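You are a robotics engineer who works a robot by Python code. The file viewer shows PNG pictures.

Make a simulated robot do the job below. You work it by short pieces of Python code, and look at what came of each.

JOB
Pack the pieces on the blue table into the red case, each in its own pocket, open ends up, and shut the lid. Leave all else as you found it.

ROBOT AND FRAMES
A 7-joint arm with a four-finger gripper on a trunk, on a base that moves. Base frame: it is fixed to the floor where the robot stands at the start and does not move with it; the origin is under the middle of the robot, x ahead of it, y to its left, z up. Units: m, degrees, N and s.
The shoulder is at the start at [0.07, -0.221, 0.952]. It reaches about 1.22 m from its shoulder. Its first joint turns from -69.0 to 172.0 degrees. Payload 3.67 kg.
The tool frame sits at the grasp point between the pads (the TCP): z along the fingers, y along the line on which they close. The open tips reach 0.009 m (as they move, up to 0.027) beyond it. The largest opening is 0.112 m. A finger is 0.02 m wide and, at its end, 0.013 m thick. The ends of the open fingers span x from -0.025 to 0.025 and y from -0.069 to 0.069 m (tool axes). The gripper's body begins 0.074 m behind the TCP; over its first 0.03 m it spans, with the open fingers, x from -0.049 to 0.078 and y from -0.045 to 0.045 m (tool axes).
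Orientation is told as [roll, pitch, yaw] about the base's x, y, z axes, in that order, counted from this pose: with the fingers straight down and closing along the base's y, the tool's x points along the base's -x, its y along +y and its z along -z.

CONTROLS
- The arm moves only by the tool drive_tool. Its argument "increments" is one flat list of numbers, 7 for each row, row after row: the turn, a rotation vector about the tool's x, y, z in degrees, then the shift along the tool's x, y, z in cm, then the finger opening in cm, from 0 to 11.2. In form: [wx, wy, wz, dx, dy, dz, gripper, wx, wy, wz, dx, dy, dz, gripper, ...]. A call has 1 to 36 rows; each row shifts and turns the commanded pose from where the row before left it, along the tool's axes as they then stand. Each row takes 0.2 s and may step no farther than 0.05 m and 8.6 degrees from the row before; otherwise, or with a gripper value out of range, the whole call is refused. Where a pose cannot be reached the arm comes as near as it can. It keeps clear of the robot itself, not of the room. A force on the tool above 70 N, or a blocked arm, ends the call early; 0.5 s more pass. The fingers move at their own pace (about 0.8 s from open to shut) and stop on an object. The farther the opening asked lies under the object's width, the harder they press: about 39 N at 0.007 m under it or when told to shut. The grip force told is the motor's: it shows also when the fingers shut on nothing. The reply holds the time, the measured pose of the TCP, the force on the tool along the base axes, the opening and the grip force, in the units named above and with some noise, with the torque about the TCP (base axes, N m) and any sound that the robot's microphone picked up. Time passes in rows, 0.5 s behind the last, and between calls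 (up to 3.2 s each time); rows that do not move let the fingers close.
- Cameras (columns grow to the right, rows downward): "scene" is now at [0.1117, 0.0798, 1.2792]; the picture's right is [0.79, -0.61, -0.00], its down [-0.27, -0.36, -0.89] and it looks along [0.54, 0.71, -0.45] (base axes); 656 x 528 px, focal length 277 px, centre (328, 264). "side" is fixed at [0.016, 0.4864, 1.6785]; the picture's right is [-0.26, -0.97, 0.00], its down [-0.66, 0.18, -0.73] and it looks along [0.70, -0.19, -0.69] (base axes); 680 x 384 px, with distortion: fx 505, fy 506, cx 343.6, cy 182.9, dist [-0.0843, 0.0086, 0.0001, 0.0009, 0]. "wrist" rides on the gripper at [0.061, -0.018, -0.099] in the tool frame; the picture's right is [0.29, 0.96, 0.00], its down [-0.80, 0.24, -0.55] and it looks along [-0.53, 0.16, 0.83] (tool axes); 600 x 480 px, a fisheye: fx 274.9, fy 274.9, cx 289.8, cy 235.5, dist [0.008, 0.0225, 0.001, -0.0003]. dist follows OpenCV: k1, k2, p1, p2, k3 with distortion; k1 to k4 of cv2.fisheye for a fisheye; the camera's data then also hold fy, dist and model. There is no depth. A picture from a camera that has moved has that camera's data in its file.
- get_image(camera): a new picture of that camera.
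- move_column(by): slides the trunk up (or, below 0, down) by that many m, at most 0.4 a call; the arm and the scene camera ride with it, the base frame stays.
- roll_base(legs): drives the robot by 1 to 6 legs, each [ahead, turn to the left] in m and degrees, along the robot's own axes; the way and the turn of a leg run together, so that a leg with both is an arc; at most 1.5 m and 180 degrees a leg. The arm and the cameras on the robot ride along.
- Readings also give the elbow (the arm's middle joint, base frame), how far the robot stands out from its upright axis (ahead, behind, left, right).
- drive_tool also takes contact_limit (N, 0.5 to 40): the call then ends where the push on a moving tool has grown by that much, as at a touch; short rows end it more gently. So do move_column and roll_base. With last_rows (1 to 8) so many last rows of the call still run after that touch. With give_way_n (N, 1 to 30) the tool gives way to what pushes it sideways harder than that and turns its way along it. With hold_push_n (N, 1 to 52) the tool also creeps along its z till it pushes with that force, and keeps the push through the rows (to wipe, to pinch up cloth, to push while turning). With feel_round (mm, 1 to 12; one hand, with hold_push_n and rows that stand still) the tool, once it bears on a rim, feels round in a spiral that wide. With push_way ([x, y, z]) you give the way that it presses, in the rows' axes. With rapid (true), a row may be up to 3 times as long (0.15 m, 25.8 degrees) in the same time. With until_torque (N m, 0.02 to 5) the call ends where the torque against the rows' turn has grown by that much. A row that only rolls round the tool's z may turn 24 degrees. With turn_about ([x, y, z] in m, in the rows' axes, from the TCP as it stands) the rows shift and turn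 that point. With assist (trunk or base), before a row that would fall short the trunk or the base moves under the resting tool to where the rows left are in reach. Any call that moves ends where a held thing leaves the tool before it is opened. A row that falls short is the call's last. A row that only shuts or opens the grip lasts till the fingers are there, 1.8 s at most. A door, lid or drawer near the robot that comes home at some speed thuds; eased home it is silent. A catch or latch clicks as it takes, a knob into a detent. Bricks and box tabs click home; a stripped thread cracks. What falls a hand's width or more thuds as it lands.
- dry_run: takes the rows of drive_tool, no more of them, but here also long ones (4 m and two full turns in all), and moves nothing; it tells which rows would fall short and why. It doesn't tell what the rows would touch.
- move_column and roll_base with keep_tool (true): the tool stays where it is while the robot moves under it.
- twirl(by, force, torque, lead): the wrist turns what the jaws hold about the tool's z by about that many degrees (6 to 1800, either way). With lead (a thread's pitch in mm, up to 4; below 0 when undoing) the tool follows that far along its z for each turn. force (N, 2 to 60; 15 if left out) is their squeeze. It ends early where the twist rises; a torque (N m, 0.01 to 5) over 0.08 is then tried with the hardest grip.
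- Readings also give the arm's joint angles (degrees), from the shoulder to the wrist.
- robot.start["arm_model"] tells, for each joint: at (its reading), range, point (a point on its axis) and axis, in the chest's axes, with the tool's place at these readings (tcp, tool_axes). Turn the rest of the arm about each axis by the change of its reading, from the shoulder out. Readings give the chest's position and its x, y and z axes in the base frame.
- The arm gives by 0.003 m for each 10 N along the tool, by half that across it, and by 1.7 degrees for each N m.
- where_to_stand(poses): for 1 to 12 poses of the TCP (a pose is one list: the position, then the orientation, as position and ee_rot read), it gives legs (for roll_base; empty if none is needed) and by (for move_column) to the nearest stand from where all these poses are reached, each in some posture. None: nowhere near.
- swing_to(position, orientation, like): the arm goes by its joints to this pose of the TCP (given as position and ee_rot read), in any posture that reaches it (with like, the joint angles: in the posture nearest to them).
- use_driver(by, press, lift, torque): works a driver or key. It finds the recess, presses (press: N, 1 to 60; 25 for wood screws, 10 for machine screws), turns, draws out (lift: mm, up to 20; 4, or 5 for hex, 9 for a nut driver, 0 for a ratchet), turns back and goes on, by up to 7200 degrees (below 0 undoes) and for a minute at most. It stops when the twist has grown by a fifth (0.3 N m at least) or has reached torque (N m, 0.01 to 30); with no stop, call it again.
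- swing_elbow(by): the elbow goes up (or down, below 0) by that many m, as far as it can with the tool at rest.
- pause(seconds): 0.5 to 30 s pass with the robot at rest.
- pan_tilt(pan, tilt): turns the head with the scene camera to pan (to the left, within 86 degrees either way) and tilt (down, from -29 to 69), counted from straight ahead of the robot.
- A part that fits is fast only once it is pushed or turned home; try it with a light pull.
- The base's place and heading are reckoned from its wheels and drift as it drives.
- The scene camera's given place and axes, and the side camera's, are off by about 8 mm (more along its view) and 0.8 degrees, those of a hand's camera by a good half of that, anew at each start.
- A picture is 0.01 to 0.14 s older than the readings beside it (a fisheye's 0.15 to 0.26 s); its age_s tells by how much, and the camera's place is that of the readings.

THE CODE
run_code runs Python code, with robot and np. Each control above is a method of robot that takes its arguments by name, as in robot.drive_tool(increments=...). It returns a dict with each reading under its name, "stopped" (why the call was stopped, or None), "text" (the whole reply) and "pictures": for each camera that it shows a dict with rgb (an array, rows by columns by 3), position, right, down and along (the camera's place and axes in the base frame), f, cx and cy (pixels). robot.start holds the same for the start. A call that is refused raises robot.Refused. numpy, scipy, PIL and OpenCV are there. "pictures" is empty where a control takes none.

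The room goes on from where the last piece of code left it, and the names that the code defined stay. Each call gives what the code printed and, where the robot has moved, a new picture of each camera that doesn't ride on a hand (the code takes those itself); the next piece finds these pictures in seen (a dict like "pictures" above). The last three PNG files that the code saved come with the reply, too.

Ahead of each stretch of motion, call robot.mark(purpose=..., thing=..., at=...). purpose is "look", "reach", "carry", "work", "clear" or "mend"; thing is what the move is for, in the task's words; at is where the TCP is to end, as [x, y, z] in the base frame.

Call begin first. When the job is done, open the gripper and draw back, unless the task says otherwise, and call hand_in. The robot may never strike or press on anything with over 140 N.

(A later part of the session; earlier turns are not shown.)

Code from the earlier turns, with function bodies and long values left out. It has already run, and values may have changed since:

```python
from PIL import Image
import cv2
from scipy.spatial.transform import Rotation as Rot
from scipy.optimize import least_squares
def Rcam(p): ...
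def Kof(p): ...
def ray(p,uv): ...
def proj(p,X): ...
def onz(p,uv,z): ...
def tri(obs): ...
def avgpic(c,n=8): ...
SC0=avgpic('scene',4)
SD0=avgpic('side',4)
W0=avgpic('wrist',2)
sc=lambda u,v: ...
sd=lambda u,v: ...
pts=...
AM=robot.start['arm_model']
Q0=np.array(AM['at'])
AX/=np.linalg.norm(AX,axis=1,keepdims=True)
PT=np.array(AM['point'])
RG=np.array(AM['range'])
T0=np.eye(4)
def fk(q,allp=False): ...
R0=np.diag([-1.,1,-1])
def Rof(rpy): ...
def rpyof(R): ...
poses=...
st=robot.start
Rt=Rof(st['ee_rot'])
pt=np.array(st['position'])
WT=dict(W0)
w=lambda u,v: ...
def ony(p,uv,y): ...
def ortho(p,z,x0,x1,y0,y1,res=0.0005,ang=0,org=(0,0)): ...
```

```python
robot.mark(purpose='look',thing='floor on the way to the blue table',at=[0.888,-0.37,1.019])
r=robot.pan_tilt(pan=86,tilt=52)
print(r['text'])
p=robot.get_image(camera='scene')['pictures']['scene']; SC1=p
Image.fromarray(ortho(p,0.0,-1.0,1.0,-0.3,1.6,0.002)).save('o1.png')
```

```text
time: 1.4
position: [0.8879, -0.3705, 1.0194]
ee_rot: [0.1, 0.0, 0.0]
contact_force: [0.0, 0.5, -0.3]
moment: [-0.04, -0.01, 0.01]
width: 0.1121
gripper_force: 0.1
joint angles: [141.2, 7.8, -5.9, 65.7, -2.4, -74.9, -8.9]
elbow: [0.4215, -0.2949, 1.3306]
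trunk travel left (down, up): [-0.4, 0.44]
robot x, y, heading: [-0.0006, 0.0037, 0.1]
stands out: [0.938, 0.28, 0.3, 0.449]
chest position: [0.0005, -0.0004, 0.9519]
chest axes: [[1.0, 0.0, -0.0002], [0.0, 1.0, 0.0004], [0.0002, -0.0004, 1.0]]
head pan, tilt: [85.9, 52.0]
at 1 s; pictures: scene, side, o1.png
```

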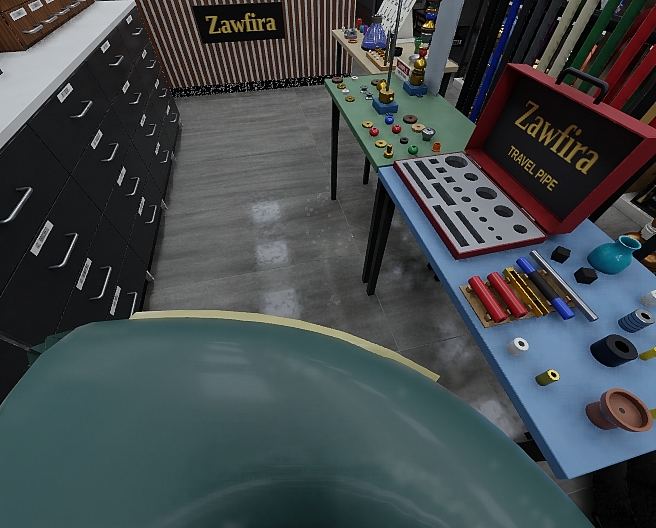

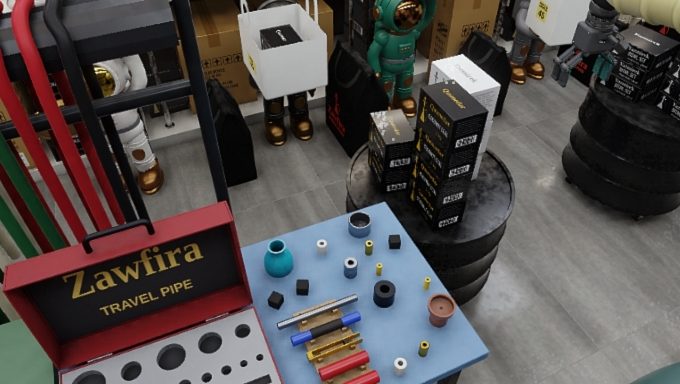

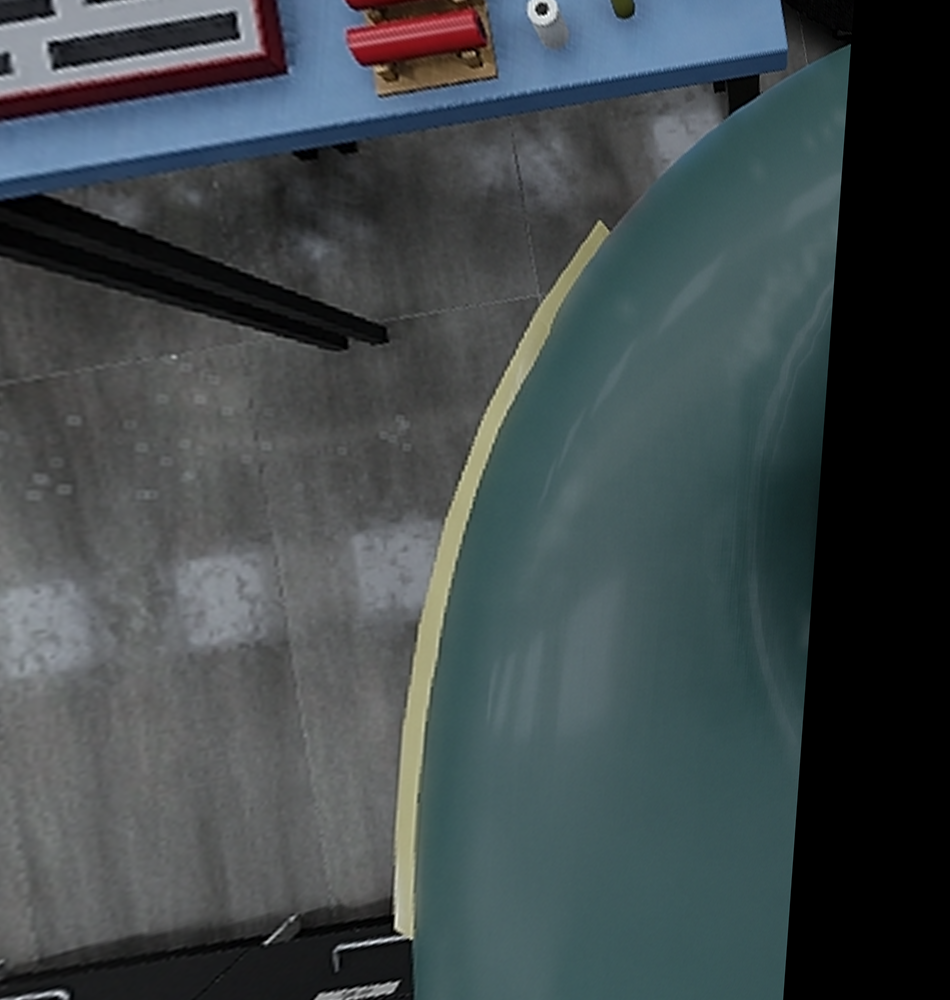

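```python
def jac(q):
    T,P,A=fk(q,True); return T,np.r_[np.cross(A,T[:3,3]-P).T,A.T*0.3],P
def ik(pos,R,q0,qn=None,it=80):
    q=np.array(q0,float)
    for i in range(it):
        T,J,P=jac(q); e=np.r_[pos-T[:3,3],0.3*Rot.from_matrix(R@T[:3,:3].T).as_rotvec()]
        if np.linalg.norm(e)<1e-4 and (qn is None or i>15): break
        Ji=J.T@np.linalg.inv(J@J.T+1e-4*np.eye(6)); dq=Ji@e
        if qn is not None and i<15: dq+=(np.eye(7)-Ji@J)@np.radians(qn-q)*0.3
        dq*=min(1,0.3/np.abs(dq).max()); q=np.clip(q+np.degrees(dq),RG[:,0],RG[:,1])
    return q,np.linalg.norm(e),np.linalg.svd(J)[1][-1],P[3]
poses=[[0.53,0.86,0.79,9],[0.53,0.86,0.88,9],[0.35,0.77,0.755,-81],[0.39,0.58,0.755,-81],[0.42,0.36,0.74,-81],[0.83,0.23,0.73,9],[0.83,0.23,0.85,9],[0.44,0.26,0.74,9],[0.44,0.26,0.86,9],[0.66,0.73,1.05,-81]]
for bx,by,h,tz in [(-0.14,0.54,9,0.0),(-0.14,0.54,9,0.15),(-0.16,0.50,25,0.15),(-0.18,0.50,25,0.15),(-0.16,0.50,25,0.25),(-0.17,0.40,40,0.15)]:
    Rb=Rot.from_euler('z',h,degrees=True).as_matrix(); print(bx,by,h,tz)
    for p in poses:
        q,e,s,el=ik(Rb.T@(np.array(p[:3])-[bx,by,0.952+tz]),Rb.T@Rof([0,0,p[3]]),Q0,np.array([110,50,-30,80,0,-50,0.]))
        print('  ',p,np.round(q),round(e,4),round(s,3),np.round(Rb@el+[bx,by,.952+tz],2))
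```

```text
-0.14 0.54 9 0.0
   [0.53, 0.86, 0.79, 9] [141. -23.  26.  87.   0. -49.  34.] 0.0001 0.158 [0.25 0.6  1.3 ]
   [0.53, 0.86, 0.88, 9] [148. -23.  25.  85.   5. -57.  30.] 0.0 0.157 [0.21 0.59 1.33]
   [0.35, 0.77, 0.755, -81] [156. -23.  33. 117.   9. -31. 121.] 0.001 0.179 [0.14 0.59 1.37]
   [0.39, 0.58, 0.755, -81] [159. -23.  12. 130.  36. -29.  78.] 0.0001 0.146 [0.13 0.57 1.38]
   [0.42, 0.36, 0.74, -81] [152. -10. -11. 134.  36. -24.  50.] 0.0 0.137 [0.22 0.45 1.39]
   [0.83, 0.23, 0.73, 9] [123.  15.  -5.  67.  -5. -55. -13.] 0.0 0.133 [0.42 0.26 1.2 ]
   [0.83, 0.23, 0.85, 9] [131.  14.  -7.  66.  -5. -64. -13.] 0.0 0.131 [0.38 0.27 1.25]
   [0.44, 0.26, 0.74, 9] [154.  12. -14. 131. -13. -22.  -5.] 0.0 0.175 [0.23 0.25 1.39]
   [0.44, 0.26, 0.86, 9] [168.  12. -13. 129. -14. -37.  -4.] 0.0 0.187 [0.12 0.24 1.44]
   [0.66, 0.73, 1.05, -81] [149. -23.   0.  70.  20. -78.  98.] 0.0001 0.14 [0.21 0.58 1.34]
-0.14 0.54 9 0.15
   [0.53, 0.86, 0.79, 9] [128. -23.  25.  86. -12. -39.  42.] 0.0004 0.155 [0.32 0.61 1.36]
   [0.53, 0.86, 0.88, 9] [136. -23.  26.  87.  -4. -44.  37.] 0.0001 0.158 [0.28 0.6  1.42]
   [0.35, 0.77, 0.755, -81] [138. -23.  30. 115. -11. -17. 139.] 0.0231 0.169 [0.26 0.6  1.43]
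   [0.39, 0.58, 0.755, -81] [139. -23.  11. 128.  50. -12.  64.] 0.0 0.097 [0.26 0.59 1.44]
   [0.42, 0.36, 0.74, -81] [134.   2.  -5. 132.  42.  -4.  43.] 0.0 0.106 [0.36 0.38 1.44]
   [0.83, 0.23, 0.73, 9] [112.  16.  -3.  64.  -4. -47. -14.] 0.0 0.128 [0.46 0.26 1.25]
   [0.83, 0.23, 0.85, 9] [121.  16.  -5.  67.  -5. -53. -13.] 0.0 0.132 [0.43 0.26 1.33]
   [0.44, 0.26, 0.74, 9] [135.  14. -12. 128. -10.  -5.  -8.] 0.0 0.166 [0.36 0.26 1.44]
   [0.44, 0.26, 0.86, 9] [151.  12. -13. 131. -13. -18.  -6.] 0.0 0.172 [0.26 0.26 1.53]
   [0.66, 0.73, 1.05, -81] [143. -23.   4.  79.  18. -62.  99.] 0.0001 0.149 [0.24 0.58 1.46]
-0.16 0.5 25 0.15
   [0.53, 0.86, 0.79, 9] [128. -20.   8.  90.   9. -36.  29.] 0.0 0.158 [0.29 0.66 1.38]
   [0.53, 0.86, 0.88, 9] [136. -18.  10.  91.   8. -42.  30.] 0.0 0.161 [0.26 0.64 1.43]
   [0.35, 0.77, 0.755, -81] [138. -23.  16. 118.  22. -16. 113.] 0.0048 0.153 [0.22 0.67 1.43]
   [0.39, 0.58, 0.755, -81] [137. -12.   2. 131.  54.  -9.  61.] 0.0 0.084 [0.29 0.58 1.45]
   [0.42, 0.36, 0.74, -81] [137.  15. -15. 136.  42.   1.  43.] 0.0 0.103 [0.39 0.35 1.44]
   [0.83, 0.23, 0.73, 9] [118.  31. -12.  72.  -5. -42. -13.] 0.0 0.136 [0.48 0.26 1.28]
   [0.83, 0.23, 0.85, 9] [129.  29. -16.  75.  -6. -49. -12.] 0.0 0.14 [0.44 0.25 1.36]
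   [0.44, 0.26, 0.74, 9] [140.  24. -25. 133.  -9.  -2.  -9.] 0.0 0.164 [0.39 0.27 1.44]
   [0.44, 0.26, 0.86, 9] [156.  18. -29. 135. -10. -15.  -8.] 0.0 0.173 [0.28 0.26 1.54]
   [0.66, 0.73, 1.05, -81] [141. -21. -16.  84.  30. -63.  91.] 0.0 0.154 [0.23 0.63 1.46]
-0.18 0.5 25 0.15
   [0.53, 0.86, 0.79, 9] [127. -19.   7.  88.   9. -38.  28.] 0.0 0.156 [0.28 0.66 1.37]
   [0.53, 0.86, 0.88, 9] [134. -17.   9.  89.   8. -44.  29.] 0.0 0.159 [0.25 0.63 1.42]
   [0.35, 0.77, 0.755, -81] [137. -23.  14. 116.  23. -18. 110.] 0.0032 0.152 [0.2  0.67 1.43]
   [0.39, 0.58, 0.755, -81] [136. -12.   0. 129.  53. -11.  62.] 0.0 0.089 [0.27 0.59 1.44]
   [0.42, 0.36, 0.74, -81] [136.  14. -16. 133.  43.  -2.  43.] 0.0 0.104 [0.37 0.37 1.44]
   [0.83, 0.23, 0.73, 9] [116.  31. -11.  68.  -4. -45. -13.] 0.0 0.13 [0.47 0.26 1.27]
   [0.83, 0.23, 0.85, 9] [127.  29. -15.  70.  -5. -51. -12.] 0.0 0.134 [0.43 0.26 1.34]
   [0.44, 0.26, 0.74, 9] [140.  24. -24. 130.  -9.  -4.  -8.] 0.0 0.166 [0.37 0.27 1.44]
   [0.44, 0.26, 0.86, 9] [155.  19. -29. 133. -10. -17.  -8.] 0.0 0.175 [0.27 0.26 1.53]
   [0.66, 0.73, 1.05, -81] [139. -20. -17.  81.  29. -64.  92.] 0.0 0.151 [0.22 0.63 1.45]
-0.16 0.5 25 0.25
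   [0.53, 0.86, 0.79, 9] [119. -21.   5.  87.  10. -31.  28.] 0.0 0.153 [0.31 0.69 1.41]
   [0.53, 0.86, 0.88, 9] [128. -20.   8.  90.   9. -36.  29.] 0.0 0.158 [0.29 0.67 1.47]
   [0.35, 0.77, 0.755, -81] [126. -23.  12. 114.  27.  -9. 107.] 0.0183 0.137 [0.28 0.69 1.45]
   [0.39, 0.58, 0.755, -81] [123.  -2.   7. 126.  56.   5.  55.] 0.0 0.071 [0.4  0.54 1.46]
   [0.42, 0.36, 0.74, -81] [124.  25.  -7. 130.  39.  12.  42.] 0.0 0.104 [0.46 0.3  1.44]
   [0.83, 0.23, 0.73, 9] [108.  32.  -8.  67.  -3. -39. -14.] 0.0 0.129 [0.5  0.26 1.3 ]
   [0.83, 0.23, 0.85, 9] [120.  30. -12.  73.  -5. -43. -12.] 0.0 0.137 [0.48 0.25 1.4 ]
   [0.44, 0.26, 0.74, 9] [126.  28. -20. 128.  -8.   6.  -9.] 0.0 0.161 [0.45 0.26 1.44]
   [0.44, 0.26, 0.86, 9] [143.  23. -26. 133.  -9.  -4.  -9.] 0.0 0.165 [0.37 0.27 1.56]
   [0.66, 0.73, 1.05, -81] [135. -21. -15.  87.  32. -55.  90.] 0.0 0.151 [0.26 0.65 1.52]
-0.17 0.4 40 0.15
   [0.53, 0.86, 0.79, 9] [125. -12.  -0.  87.  12. -38.  32.] 0.0 0.155 [0.29 0.64 1.37]
   [0.53, 0.86, 0.88, 9] [132. -12.   1.  88.  11. -45.  33.] 0.0 0.158 [0.26 0.61 1.42]
   [0.35, 0.77, 0.755, -81] [135. -23.   4. 114.  38. -22. 105.] 0.0003 0.129 [0.17 0.67 1.41]
   [0.39, 0.58, 0.755, -81] [136.  -8.  -5. 130.  58. -11.  66.] 0.0 0.079 [0.28 0.58 1.44]
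   [0.42, 0.36, 0.74, -81] [139.  22. -19. 138.  45.   5.  47.] 0.0 0.096 [0.42 0.33 1.44]
   [0.83, 0.23, 0.73, 9] [126.  39. -21.  79.  -4. -38.  -9.] 0.0 0.143 [0.5  0.23 1.31]
   [0.83, 0.23, 0.85, 9] [137.  35. -27.  81.  -5. -45.  -9.] 0.0 0.148 [0.46 0.23 1.38]
   [0.44, 0.26, 0.74, 9] [143.  28. -33. 137.  -6.   2.  -6.] 0.0 0.16 [0.42 0.26 1.44]
   [0.44, 0.26, 0.86, 9] [159.  19. -38. 140.  -5. -12.  -6.] 0.0 0.174 [0.3  0.26 1.54]
   [0.66, 0.73, 1.05, -81] [137. -15. -26.  83.  31. -64.  95.] 0.0 0.154 [0.23 0.6  1.45]
at 1 s; pictures: none, as the robot has not moved
```

```python
from scipy.spatial.transform import Slerp
S={'r':r}; LOG=[]
def cur():
    r=S['r']; return np.array(r['position']),Rof(r['ee_rot'])
def brief(r):
    print('t',r['time'],'pos',r['position'],'rot',r['ee_rot'],'F',r['contact_force'],'M',r['moment'],'w',r['width'],'gf',r['gripper_force'],'q',r['joint angles'],'stop',r['stopped'])
    for l in r['text'].split('\n'):
        if l.split(':')[0] not in ('time','position','ee_rot','contact_force','moment','width','gripper_force','joint angles','elbow','trunk travel left (down, up)','robot x, y, heading','stands out','chest position','chest axes','head pan, tilt'): print('   >>',l)
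def rows_from(p0,R0_,poses):
    out=[];p=np.array(p0,float);R=R0_
    for P,Rn,g in poses:
        w_=np.degrees(Rot.from_matrix(R.T@Rn).as_rotvec()); d=R.T@(P-p)*100
        out+=list(w_)+list(d)+[float(np.clip(g*100,0,11.2))]; p=np.array(P,float);R=Rn
    return [round(float(x),4) for x in out]
def path(p0,Ra,g0,wps,v=0.046,wmax=8.0,blend=0.04,vend=0.012,vstart=0.015):
    """wps: list of (pos,R,g[,vmax]); rounded corners, eased ends"""
    P=[np.array(p0,float)]+[np.array(w[0],float) for w in wps]; Rs=[Ra]+[w[1] for w in wps]; G=[g0]+[w[2] for w in wps]
    V=[w[3] if len(w)>3 else v for w in wps]; n=len(wps)
    sl=Slerp(np.arange(n+1),Rot.from_matrix(np.array(Rs)))
    us=np.linspace(0,n,400*n+1); X=np.array([np.interp(us,np.arange(n+1),np.array(P)[:,k]) for k in range(3)]).T
    L=[np.linalg.norm(P[i+1]-P[i]) for i in range(n)]
    for i in range(1,n):
        if L[i-1]<1e-4 or L[i]<1e-4: continue
        b=min(blend,L[i-1]*.5,L[i]*.5); ua=i-b/L[i-1]; ub=i+b/L[i]
        A=P[i]+(P[i-1]-P[i])*b/L[i-1];B=P[i]+(P[i+1]-P[i])*b/L[i]
        m=(us>=ua)&(us<=ub); t=np.interp(us[m],[ua,i,ub],[0,.5,1])[:,None]
        X[m]=(1-t)**2*A+2*t*(1-t)*P[i]+t*t*B
    RR=sl(us); ds=np.linalg.norm(np.diff(X,axis=0),axis=1); da=np.degrees((RR[:-1].inv()*RR[1:]).magnitude())
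    s=np.r_[0,np.cumsum(ds)]; sm=(s[1:]+s[:-1])/2
    vv=np.array(V)[np.minimum(us[:-1].astype(int),n-1)]; acc=0.014
    vv=np.minimum(vv,np.sqrt(vstart**2+2*acc*sm)); vv=np.minimum(vv,np.sqrt(vend**2+2*acc*(s[-1]-sm)))
    for k in range(len(vv)-2,-1,-1): vv[k]=min(vv[k],np.sqrt(vv[k+1]**2+2*acc*ds[k]))
    dt=np.maximum(ds/vv,da/wmax)+1e-9; t=np.r_[0,np.cumsum(dt)]; N=max(1,int(np.ceil(t[-1])))
    uu=np.interp(np.arange(1,N+1)*t[-1]/N,t,us); uu[-1]=n
    return [(np.array([np.interp(u,us,X[:,k]) for k in range(3)]),sl(u).as_matrix(),G[min(int(np.ceil(u-1e-9)),n)]) for u in uu]
S['g']=0.112
def drive(poses,dry=False,quiet=False,**kw):
    p,R=cur(); inc=rows_from(p,R,poses)
    if dry:
        r=robot.dry_run(increments=inc); print(len(poses),'rows:',r['text']); return r
    r=robot.drive_tool(increments=inc,**kw); S['r']=r; S['g']=poses[-1][2]
    e=(np.array(r['position'])-poses[-1][0])*1000; ea=np.degrees(Rot.from_matrix(Rof(r['ee_rot'])@poses[-1][1].T).as_rotvec())
    LOG.append((poses[-1],{k:v for k,v in r.items() if k!='pictures'}))
    if not quiet: brief(r); print('   rows',len(poses),'err mm',np.round(e,1),'deg',np.round(ea,2))
    return r
def go(wps,dry=False,pk={},**kw):
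    p,R=cur(); return drive(path(p,R,S['g'],wps,**pk),dry=dry,**kw)
wp=[([0.60,-0.28,1.05],Rof([0,0,-8]),0.112)]
go(wp,dry=True)
robot.mark(purpose='reach',thing='the pieces on the blue table (arm drawn in for the drive)',at=[0.60,-0.28,1.05])
r=go(wp); print(r['text'], list(r['pictures']))
```

```text
9 rows: every row is in reach
t 5.6 pos [0.6011, -0.2824, 1.0495] rot [-0.2, -0.5, -7.9] F [-0.2, -0.5, -0.4] M [0.01, 0.01, 0.01] w 0.1121 gf 0.0 q [151.8, 51.8, 50.2, 111.8, -54.1, -90.5, 54.9] stop None
   >> joints allow a turn about the tool's z of: [130.0, -240.0]
   rows 9 err mm [ 1.1 -2.4 -0.5] deg [-0.27 -0.47  0.1 ]
time: 5.6
position: [0.6011, -0.2824, 1.0495]
ee_rot: [-0.2, -0.5, -7.9]
contact_force: [-0.2, -0.5, -0.4]
moment: [0.01, 0.01, 0.01]
width: 0.1121
gripper_force: 0.0
joint angles: [151.8, 51.8, 50.2, 111.8, -54.1, -90.5, 54.9]
elbow: [0.2543, -0.6112, 1.2437]
joints allow a turn about the tool's z of: [130.0, -240.0]
trunk travel left (down, up): [-0.4, 0.44]
robot x, y, heading: [-0.0006, 0.0037, 0.1]
stands out: [0.657, 0.28, 0.3, 0.71]
chest position: [0.0002, -0.0005, 0.9523]
chest axes: [[1.0, 0.0, 0.0001], [0.0, 1.0, 0.0005], [-0.0001, -0.0005, 1.0]]
head pan, tilt: [85.9, 52.0] []
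at 6 s; pictures: scene, side
```

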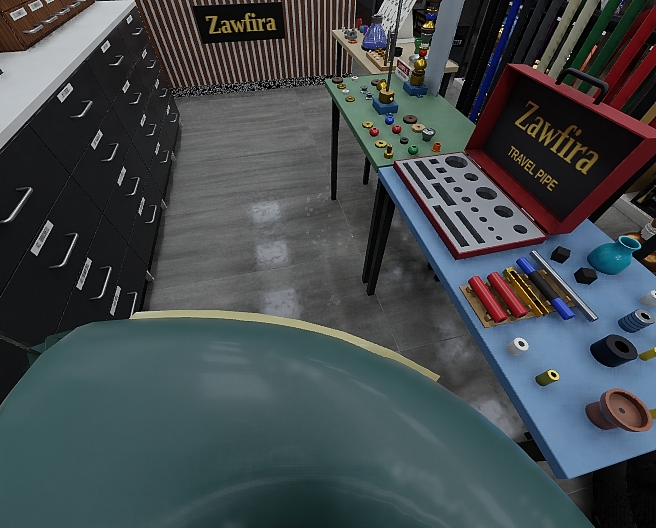

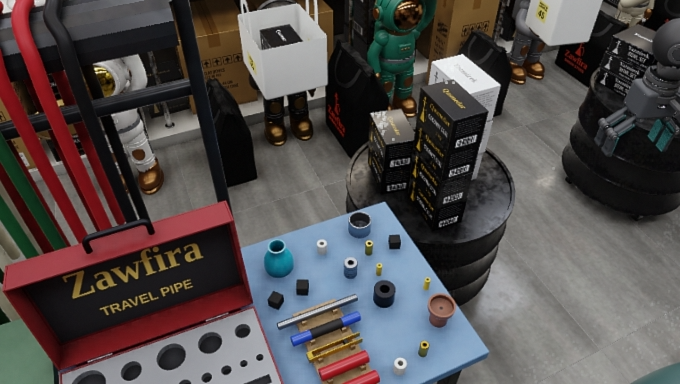

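```python
robot.mark(purpose='reach',thing='the pieces on the blue table (drive to the stand)',at=[0.47,0.58,1.05])
r=robot.roll_base(legs=[[0,108],[0.61,0],[0,-83]]); S['r']=r; print(r['text'])
if r['stopped'] is None:
    r=robot.pan_tilt(pan=-24,tilt=34); S['r']=r; brief(r)
def snap(tag=''):
    r=robot.get_image(camera='wrist'); p=dict(r['pictures']['wrist'])
    r2=robot.get_image(camera='wrist'); p2=r2['pictures']['wrist']
    d=np.abs(p['rgb'].astype(float)-p2['rgb']).mean()
    p=dict(p2); p['tag']=tag; p['tcp']=np.array(r2.get('position',S['r']['position'])); p['Rt']=Rof(r2.get('ee_rot',S['r']['ee_rot'])); p['width']=r2.get('width',S['r']['width']); p['q']=r2.get('joint angles',S['r']['joint angles'])
    if 'position' in r2: S['r']={**S['r'],**{k:v for k,v in r2.items() if k not in('pictures','text','stopped')}}
    Rt=p['Rt']; print('snap',len(V),tag,'diff %.2f'%d,'tcp',p['tcp'],'cam in tool',Rt.T@(p['position']-p['tcp']),Rt.T@p['along'],list(r2.keys()) if not V else '')
    V.append(p); return p
V=[]
p=snap('stand'); Image.fromarray(p['rgb']).resize((1500,1200),Image.BICUBIC).save('w.png')
```

```text
time: 17.3
position: [0.4792, 0.5889, 1.0483]
ee_rot: [0.0, 0.1, 17.1]
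contact_force: [0.6, 0.3, 0.1]
moment: [0.02, 0.0, 0.01]
width: 0.1121
gripper_force: 0.1
joint angles: [151.9, 51.5, 49.9, 111.6, -53.8, -90.5, 55.2]
elbow: [0.3039, 0.145, 1.245]
trunk travel left (down, up): [-0.4, 0.44]
robot x, y, heading: [-0.1831, 0.5827, 25.5]
stands out: [0.658, 0.28, 0.3, 0.709]
chest position: [-0.1868, 0.5851, 0.9526]
chest axes: [[0.904, 0.4274, 0.0], [-0.4274, 0.904, 0.0007], [0.0003, -0.0006, 1.0]]
head pan, tilt: [85.9, 52.0]
t 19.6 pos [0.4791, 0.5904, 1.0494] rot [-0.2, -0.1, 17.2] F [0.9, -0.5, -0.2] M [0.0, -0.04, 0.02] w 0.1121 gf 0.1 q [151.9, 51.5, 49.9, 111.6, -53.8, -90.5, 55.2] stop None
snap 0 stand diff 4.48 tcp [0.4791 0.5904 1.0494] cam in tool [ 0.0605 -0.0178 -0.0991] [-0.5319  0.1594  0.8317] ['stopped', 'text', 'taken', 'pictures']
at 20 s; pictures: scene, side, w.png
```

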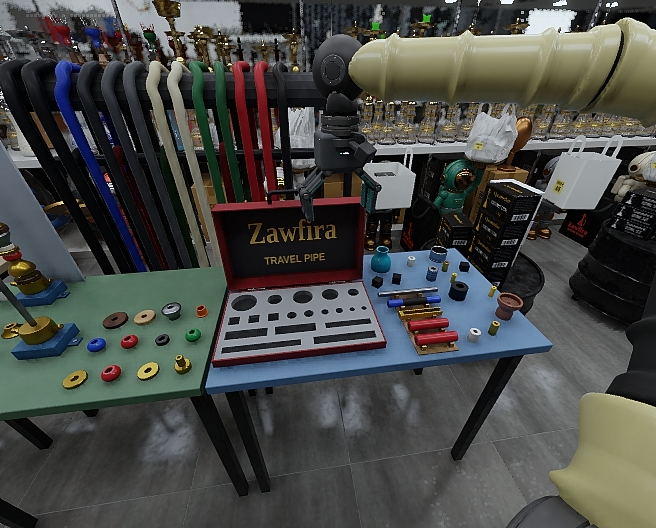

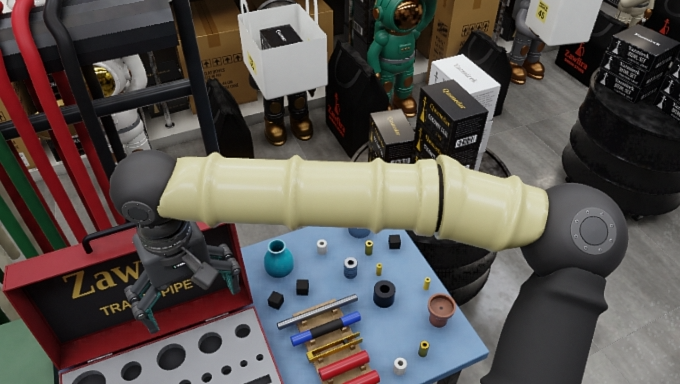

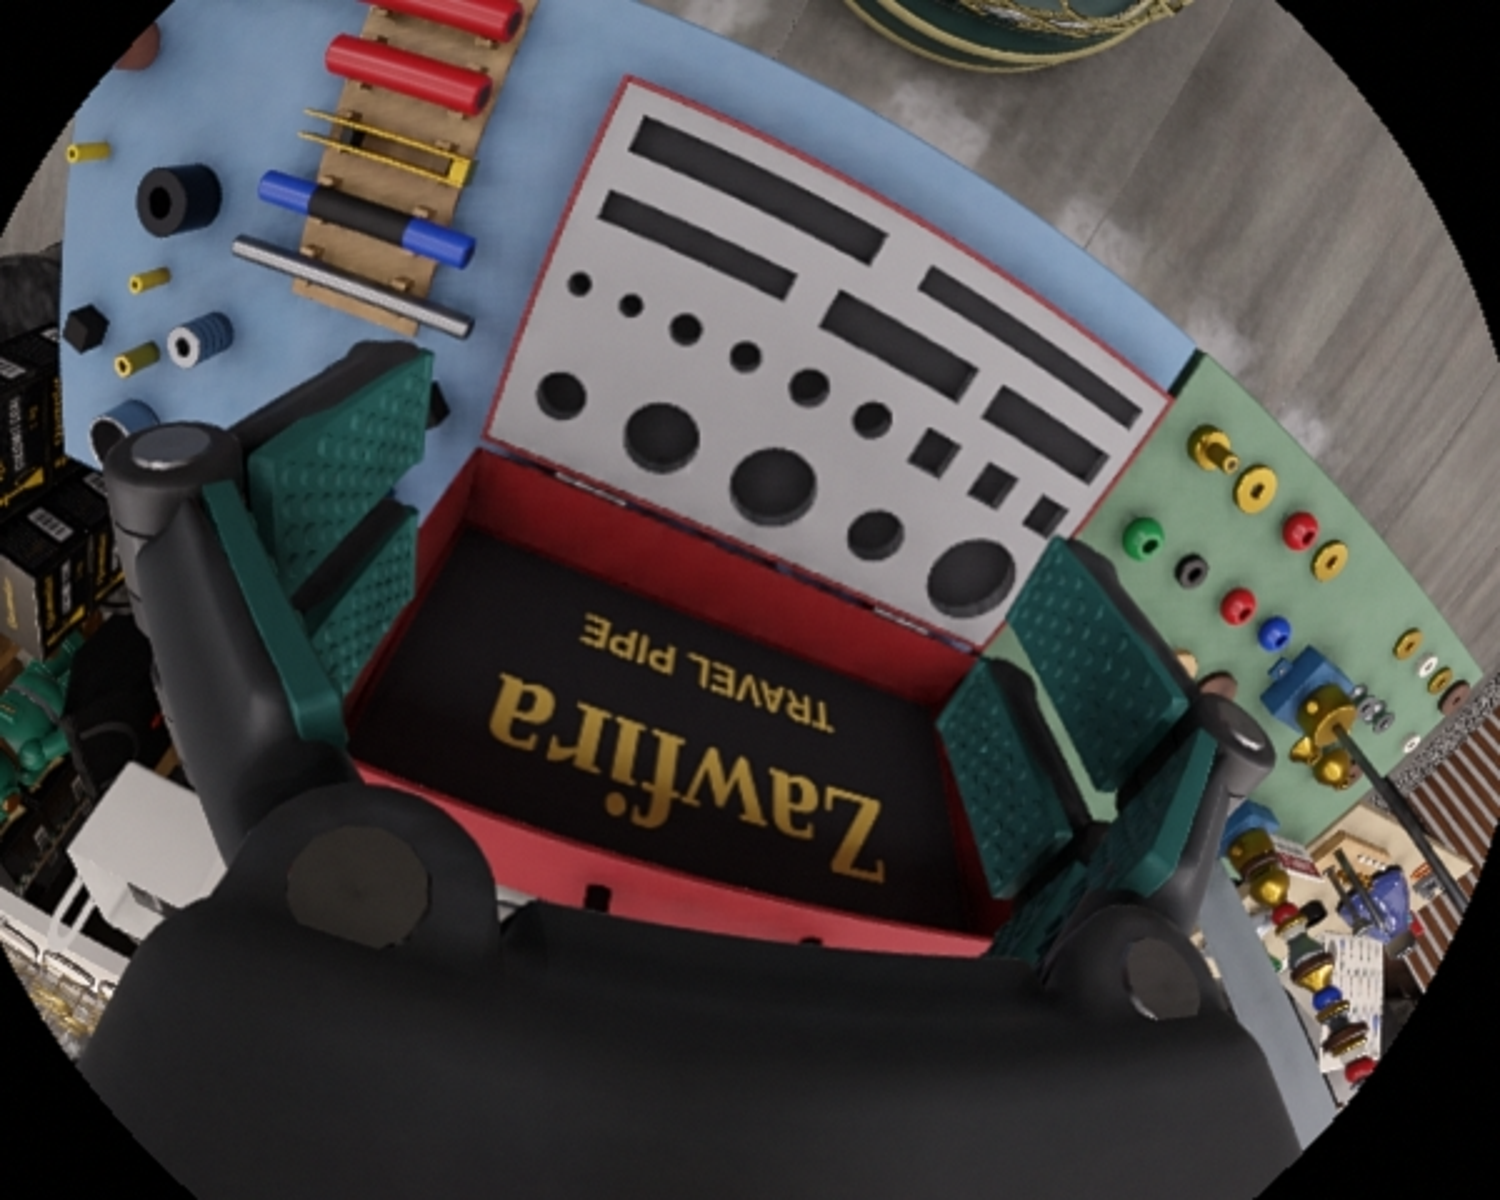

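```python
for i in range(5):
    r=robot.get_image(camera='wrist'); p=r['pictures']['wrist']; print(r['text'],r['taken'],p['position'],p['along'],p['right'],p['age_s'],p['rgb'].mean())
for i in range(2):
    r=robot.get_image(camera='scene'); p=r['pictures']['scene']; print(p['position'],p['along'],p['right'],p['age_s'])
SC2=avgpic('scene',4)
pa=avgpic('wrist',8); V[0]['rgb']=pa['rgb']
Image.fromarray(ortho(V[0],0.733,0.28,0.92,0.03,0.98,0.0006)).save('o1.png')
Image.fromarray(SC2['rgb']).crop((190,170,570,410)).resize((380*4,240*4),Image.BICUBIC).save('s.png')
```

```text
taken  [0.4263 0.5558 1.1485] [ 0.4632  0.3072 -0.8313] [-0.5559  0.8312 -0.0025] 0.182 78.51243171296296
taken  [0.4263 0.5558 1.1485] [ 0.4632  0.3072 -0.8313] [-0.5559  0.8312 -0.0025] 0.182 73.44379745370371
taken  [0.4263 0.5558 1.1485] [ 0.4632  0.3072 -0.8313] [-0.5559  0.8312 -0.0025] 0.182 74.17248032407407
taken  [0.4263 0.5558 1.1485] [ 0.4632  0.3072 -0.8313] [-0.5559  0.8312 -0.0025] 0.182 76.32021643518519
taken  [0.4263 0.5558 1.1485] [ 0.4632  0.3072 -0.8313] [-0.5559  0.8312 -0.0025] 0.182 75.93872106481481
[-0.0436  0.6092  1.2667] [ 0.8283  0.0186 -0.56  ] [ 0.0221 -0.9998 -0.0004] 0.049
[-0.0436  0.6092  1.2667] [ 0.8283  0.0186 -0.56  ] [ 0.0221 -0.9998 -0.0004] 0.049
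std 0.5922025670223982
std 2.5873417511383705
at 20 s; pictures: o1.png, s.png
```

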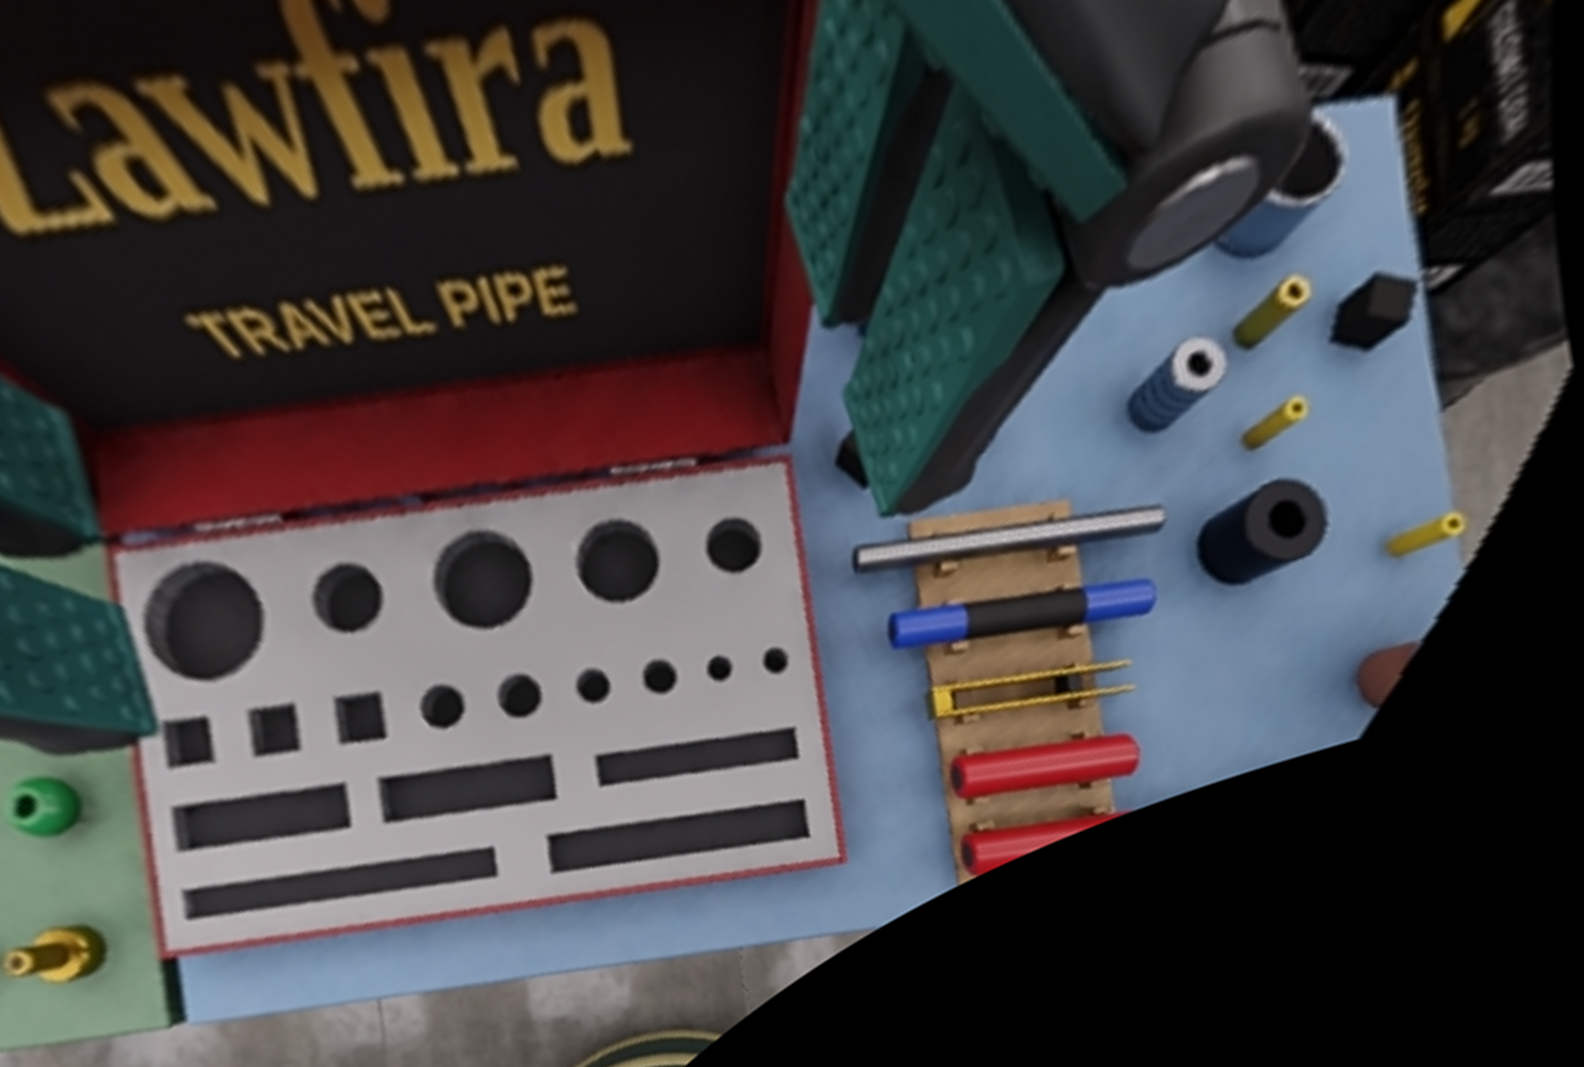

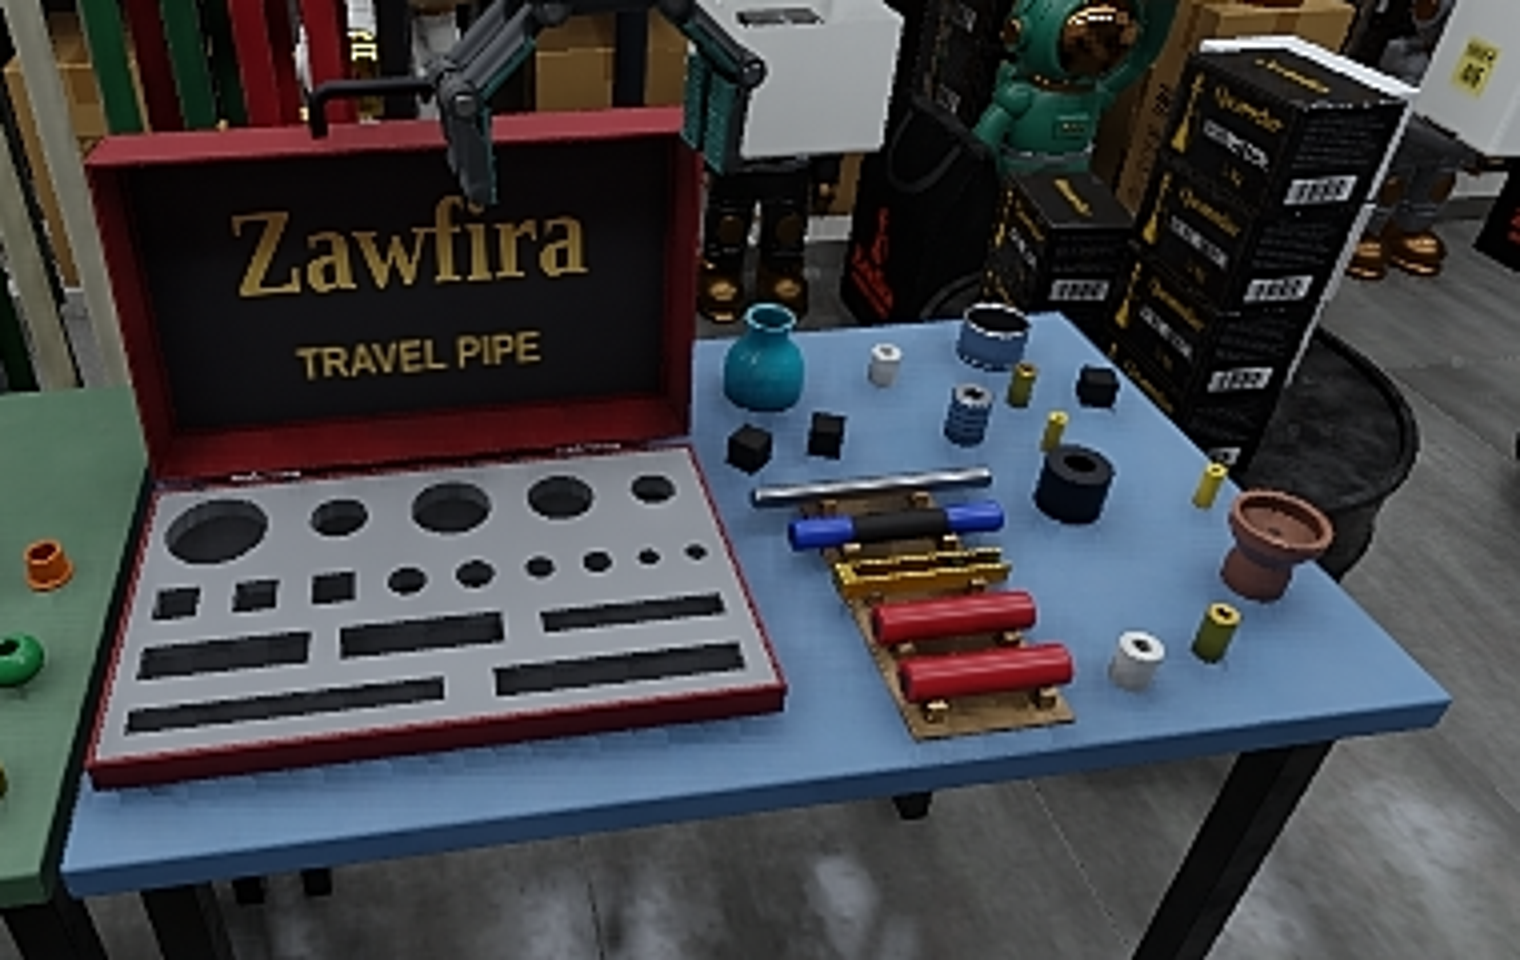

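```python
from scipy.ndimage import map_coordinates, gaussian_filter1d
MNT=np.zeros(6)   # true camera = given camera corrected in its own axes: rotvec(rad), shift(m)
def camT(v,m=None):
    m=MNT if m is None else m
    Rc=v.get('_R'); 
    if Rc is None: Rc=v['_R']=Rcam(v)
    Rn=Rot.from_rotvec(m[:3]).as_matrix()@Rc; pos=v['position']+Rc.T@m[3:]
    if 'd' in v: Rn=Rn@Rot.from_rotvec(v['d'][:3]).as_matrix(); pos=pos+v['d'][3:]
    return Rn,pos
def cv_(v,m=None):
    Rn,pos=camT(v,m); o={k:v[k] for k in v if k not in('_R','d')}; o.update(position=pos,right=Rn[0],down=Rn[1],along=Rn[2]); return o
KD=np.array(V[0]['dist'])
def pj(cam,X):
    c=(X-cam[1])@cam[0].T; r=np.hypot(c[:,0],c[:,1]); th=np.arctan2(r,c[:,2]); t2=th*th
    s=274.9*th*(1+t2*(KD[0]+t2*(KD[1]+t2*(KD[2]+t2*KD[3]))))/np.maximum(r,1e-12)
    return np.c_[c[:,0]*s+289.8+PP[0],c[:,1]*s+235.5+PP[1]]
PP=np.zeros(2)
def circ(x,y,z,r,n=48,a0=0,a1=2*np.pi):
    a=a0+(np.arange(n)+.5)/n*(a1-a0); N=np.c_[np.cos(a),np.sin(a),0*a]
    return np.array([x,y,z])+r*N,N,np.c_[-np.sin(a),np.cos(a),0*a]
def rect(x,y,z,hu,hv,ang,nu=6,nv=6):
    u=np.array([np.cos(ang),np.sin(ang),0]);v=np.array([-u[1],u[0],0]);c=np.array([x,y,z]);P=[];N=[];T=[]
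    for s in(-1,1):
        for t in np.linspace(-1,1,nv): P.append(c+s*hu*u+t*(hv-0.003)*v);N.append(s*u);T.append(v)
        for t in np.linspace(-1,1,nu): P.append(c+s*hv*v+t*(hu-0.003)*u);N.append(s*v);T.append(u)
    return np.array(P),np.array(N),np.array(T)
def lin(v):
    if '_L' not in v: v['_L']=(v['rgb']/255.)**2.2
    return v['_L']
def samp(img,uv): return np.stack([map_coordinates(img[...,k],[uv[...,1],uv[...,0]],order=1,mode='nearest') for k in range(3)],-1)
def normals(cam,P,N,T):
    uv=pj(cam,P); t=pj(cam,P+1e-4*T)-uv; t/=np.linalg.norm(t,axis=1,keepdims=True); n=np.c_[t[:,1],-t[:,0]]
    n*=np.sign(((pj(cam,P+1e-4*N)-uv)*n).sum(1))[:,None]; return uv,n
def edges(v,P,N,T,rng=3,mode='pocket',thr=None):
    cam=camT(v); uv,n=normals(cam,P,N,T); ss=np.arange(-rng-3,rng+3.01,.25)
    G=uv[:,None]+ss[None,:,None]*n[:,None]; tt=np.c_[-n[:,1],n[:,0]][:,None]
    c=(samp(lin(v),G)*2+samp(lin(v),G+.7*tt)+samp(lin(v),G-.7*tt))/4
    cg=c**(1/2.2)
    if mode=='pocket': g=gaussian_filter1d(c.mean(2),2,axis=1,order=1)
    else: g=np.linalg.norm(gaussian_filter1d(cg,2,axis=1,order=1),axis=2)
    gg=g.copy()
    if mode!='pocket': gg=gg*np.exp(-0.5*(ss/(rng*0.9))**2)
    gg[:,np.abs(ss)>rng]=-1; k=gg.argmax(1); i=np.arange(len(k))
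    for _ in range(6): k=np.clip(k+(g[i,k+1]>g[i,k]).astype(int)-((g[i,k-1]>g[i,k])&(g[i,k+1]<=g[i,k])),9,len(ss)-10)
    W=np.arange(-4,5); gw=np.maximum(g[i[:,None],k[:,None]+W]-0.5*g[i,k][:,None],0)
    s=ss[k]+.25*(gw*W).sum(1)/np.maximum(gw.sum(1),1e-12)
    ins=cg[i,k-8]*255; out=cg[i,k+8]*255
    ok=(np.abs(s)<rng)&(uv[:,0]>4)&(uv[:,0]<595)&(uv[:,1]>4)&(uv[:,1]<475)&(np.hypot(uv[:,0]-289.8,uv[:,1]-235.5)<320)
    if mode=='pocket': ok&=(out.min(1)>85)&(np.ptp(out,axis=1)<16)&(ins.mean(1)<out.mean(1)*0.68)&(np.ptp(ins,axis=1)<16)
    else: ok&=np.linalg.norm(out-ins,axis=1)>(thr or 20)
    if 'mask' in v:
        ok&=~v['mask'][np.clip(uv[:,1].round().astype(int),0,479),np.clip(uv[:,0].round().astype(int),0,599)]
    return uv+s[:,None]*n,n,ok,ins,out
o=lambda c,r:(0.92-r*0.0006,0.98-c*0.0006)
PK={}
for k,(c,r_,rad) in dict(P1=(204,620,58),P2=(348,597,34),P3=(483,579,48),P4=(618,560,41),P5=(733,545,27),s1=(442,706,21),s2=(519,695,21.5),s3=(593,685,16.5),s4=(659,676,16.5),s5=(719,667,12.5),s6=(775,660,12.5)).items():
    PK[k]=np.array([*o(c,r_),rad*0.0006])
for k,(c,r_,hu,hv) in dict(c1=(189,742,23,23),c2=(275,729,23,23),c3=(361,718,23,23),A1=(262,818,22,86),A2=(468,788,21.5,86),A3=(698,757,15,99),B1=(340,883,14,156),B2=(679,836,18,129)).items():
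    PK[k]=np.array([*o(c,r_),hu*0.0006,hv*0.0006])
CS=np.array([0.733,np.radians(7.9)])  # foam z, case angle
def pgeo(p,cs):
    return circ(p[0],p[1],cs[0],p[2],32) if len(p)==3 else rect(p[0],p[1],cs[0],p[2],p[3],cs[1],5,5 if p[3]<.02 else 14)
def fit_pockets(views,free_m=False,free_z=False,rng=3,iters=2,verbose=True,prior=None):
    global MNT,CS
    keys=list(PK)
    for it in range(iters):
        G=[pgeo(PK[k],CS) for k in keys]; P,N,T=[np.vstack([g[j] for g in G]) for j in range(3)]
        E=[edges(v,P,N,T,rng if it==0 else min(rng,2))[:3] for v in views]
        x0=np.r_[MNT,CS,np.concatenate([PK[k] for k in keys])]; idx=np.cumsum([8]+[len(PK[k]) for k in keys])
        def res(x):
            P=np.vstack([pgeo(x[idx[i]:idx[i+1]],x[6:8])[0] for i in range(len(keys))])
            o_=[((pj(camT(v,x[:6]),P[ok])-e[ok])*n[ok]).sum(1) for v,(e,n,ok) in zip(views,E)]
            pr=np.r_[x[:3]/0.008,x[3:6]/0.004]*0.5 if free_m else (x[:6]-x0[:6])*1e5
            return np.r_[np.concatenate(o_),pr,(x[6]-x0[6])*(1 if free_z else 1e5),prior(x) if prior else []]
        s=least_squares(res,x0,loss='soft_l1',f_scale=0.3,x_scale=1e-3); x=s.x
        MNT=x[:6].copy();CS=x[6:8].copy()
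        for i,k in enumerate(keys): PK[k]=x[idx[i]:idx[i+1]].copy()
    j=0;out=[]
    for v,(e,n,ok) in zip(views,E):
        rr=s.fun[j:j+ok.sum()];j+=ok.sum(); out.append('%s n=%d rms=%.2f'%(v['tag'],ok.sum(),np.sqrt(np.mean(np.minimum(rr**2,1))) if ok.sum() else 0))
    print('; '.join(out)); print('MNT deg',np.degrees(MNT[:3]),'mm',MNT[3:]*1000,'foam z',CS[0],'ang',np.degrees(CS[1]))
    if verbose:
        u=np.array([np.cos(CS[1]),np.sin(CS[1])]);w_=np.array([-u[1],u[0]])
        for k in keys: print(k,PK[k][:2],'size mm',np.round(PK[k][2:]*2000,1),'uv',np.round([(PK[k][:2]-PK['s6'][:2])@u*1000,(PK[k][:2]-PK['s6'][:2])@w_*1000],1))
fit_pockets([V[0]])
```

```text
stand n=601 rms=0.09
MNT deg [-0.  0.  0.] mm [ 0. -0.  0.] foam z 0.7330000000006665 ang 7.927988732976698
P1 [0.5474 0.858 ] size mm [72.1] uv [ 70.7 336.5]
P2 [0.5614 0.7716] size mm [42.1] uv [ 72.6 249.1]
P3 [0.5725 0.6905] size mm [59.4] uv [ 72.3 167.3]
P4 [0.5836 0.6096] size mm [50.2] uv [72.2 85.6]
P5 [0.593  0.5401] size mm [33.6] uv [72.  15.4]
s1 [0.4963 0.7147] size mm [26.7] uv [  0.2 201.7]
s2 [0.5027 0.6685] size mm [26.5] uv [  0.2 155. ]
s3 [0.5087 0.6243] size mm [20.7] uv [  0.  110.5]
s4 [0.5142 0.5844] size mm [20.8] uv [-0.  70.2]
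s5 [0.5191 0.5485] size mm [15.3] uv [-0.1 33.9]
s6 [0.5239 0.5149] size mm [15.5] uv [0. 0.]
c1 [0.4751 0.8672] size mm [28.6 28.8] uv [  0.3 355.7]
c2 [0.4822 0.8157] size mm [29.1 29.2] uv [  0.2 303.6]
c3 [0.4894 0.7641] size mm [29.  29.2] uv [  0.3 251.6]
A1 [0.4298 0.8234] size mm [ 27.8 106.2] uv [-50.6 318.5]
A2 [0.447  0.6997] size mm [ 27.8 105.8] uv [-50.6 193.7]
A3 [0.4662 0.5621] size mm [ 19.5 121.8] uv [-50.7  54.7]
B1 [0.3903 0.7762] size mm [ 18.6 189.5] uv [-96.2 277.2]
B2 [0.4186 0.5734] size mm [ 23.6 156.9] uv [-96.2  72.5]
at 20 s; pictures: none, as the robot has not moved
```

```python
TC=[]   # samples of the camera's place in the tool frame
def snap(tag='',n=3):
    ims=[robot.get_image(camera='wrist')['pictures']['wrist'] for i in range(n)]
    p=dict(ims[-1]); p['rgb']=np.clip(np.mean([i['rgb'] for i in ims],0)+.5,0,255).astype(np.uint8)
    r=S['r']; p['tag']=tag; p['tcp']=np.array(r['position']); p['Rt']=Rof(r['ee_rot']); p['width']=r['width']; p['q']=r['joint angles']
    V.append(p); return p
def addTC(p,pos,R): TC.append(np.r_[R.T@(p['position']-pos),Rot.from_matrix(Rcam(p)@R).as_rotvec()])
addTC(W0,np.array(robot.start['position']),Rof(robot.start['ee_rot'])); addTC(V[0],V[0]['tcp'],V[0]['Rt'])
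def nomTC():
    m=np.mean(TC,0); n=len(TC); pos=(m[:3]*n/.0007**2+np.array([.061,-.018,-.099])/.0003**2)/(n/.0007**2+1/.0003**2)
    return pos,Rot.from_rotvec(m[3:]).as_matrix()
def toolpose(p):
    t,Rct=nomTC(); R=Rcam(p).T@Rct; return p['position']-R@t,R
def cur():
    p=robot.get_image(camera='wrist')['pictures']['wrist']; return toolpose(p)
def drive(poses,dry=False,quiet=False,start=None,**kw):
    p,R=start or cur(); inc=rows_from(p,R,poses)
    if dry:
        r=robot.dry_run(increments=inc); print(len(poses),'rows:',r['text']); return r
    r=robot.drive_tool(increments=inc,**kw); S['r']=r; S['g']=poses[-1][2]; S['cmd']=poses[-1][:2]
    pw=robot.get_image(camera='wrist')['pictures']['wrist']; addTC(pw,np.array(r['position']),Rof(r['ee_rot'])); pp,RR=toolpose(pw)
    e=(pp-poses[-1][0])*1000; ea=np.degrees(Rot.from_matrix(RR@poses[-1][1].T).as_rotvec())
    LOG.append(dict(start=(p,R),goal=poses[-1],got=(pp,RR),r={k:v for k,v in r.items() if k!='pictures'}))
    if not quiet: brief(r); print('   rows',len(poses),'at',pp,'err mm',np.round(e,1),'deg',np.round(ea,2))
    return r
def go(wps,dry=False,pk={},start=None,**kw):
    p,R=start or cur(); return drive(path(p,R,S['g'],wps,**pk),dry=dry,start=(p,R),**kw)
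def show(v,name='w.png',box=None,k=2.5):
    im=Image.fromarray(v['rgb'])
    if box: im=im.crop(box)
    im.resize((int(im.width*k),int(im.height*k)),Image.BICUBIC).save(name)
def Ry(y): return Rof([0,0,y])
go([([0.535,0.46,0.93],Ry(45),0.08),([0.597,0.375,0.83],Ry(98),0.034)],dry=True)
robot.mark(purpose='reach',thing='steel tube',at=[0.597,0.375,0.755])
go([([0.535,0.46,0.93],Ry(45),0.075)]); v=snap('way1'); show(v,'w1.png')
go([([0.597,0.375,0.82],Ry(98),0.034)]); v=snap('pre steel'); show(v,'w2.png')
print(np.array(TC))
```

```text
12 rows: every row is in reach
t 21.3 pos [0.5339, 0.4573, 0.9281] rot [0.1, 0.2, 45.1] F [-0.1, 0.7, -0.1] M [-0.01, -0.03, -0.02] w 0.0748 gf 0.0 q [148.8, 69.0, 44.6, 115.1, -68.8, -92.6, 18.8] stop None
   >> joints allow a turn about the tool's z of: [160.0, -190.0]
   rows 6 at [0.5349 0.4562 0.9301] err mm [-0.1 -3.8  0.1] deg [-0.02  0.27  0.06]
t 23.9 pos [0.5948, 0.3748, 0.8202] rot [-0.3, -0.2, 97.9] F [0.4, -0.5, 0.5] M [-0.02, 0.0, -0.02] w 0.0336 gf 0.0 q [141.8, 77.5, 41.9, 110.7, -79.8, -89.1, -43.9] stop None
   >> joints allow a turn about the tool's z of: [210.0, -120.0]
   rows 7 at [0.5952 0.3746 0.8207] err mm [-1.8 -0.4  0.7] deg [ 0.21 -0.27 -0.05]
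[[ 0.0601 -0.0171 -0.0978  0.5032  0.3754 -1.2382]
 [ 0.0605 -0.0178 -0.0991  0.5058  0.3755 -1.2426]
 [ 0.0609 -0.0197 -0.1011  0.506   0.3743 -1.2419]
 [ 0.061  -0.0186 -0.0997  0.5049  0.3742 -1.2399]]
at 24 s; pictures: scene, side, w1.png, w2.png
```

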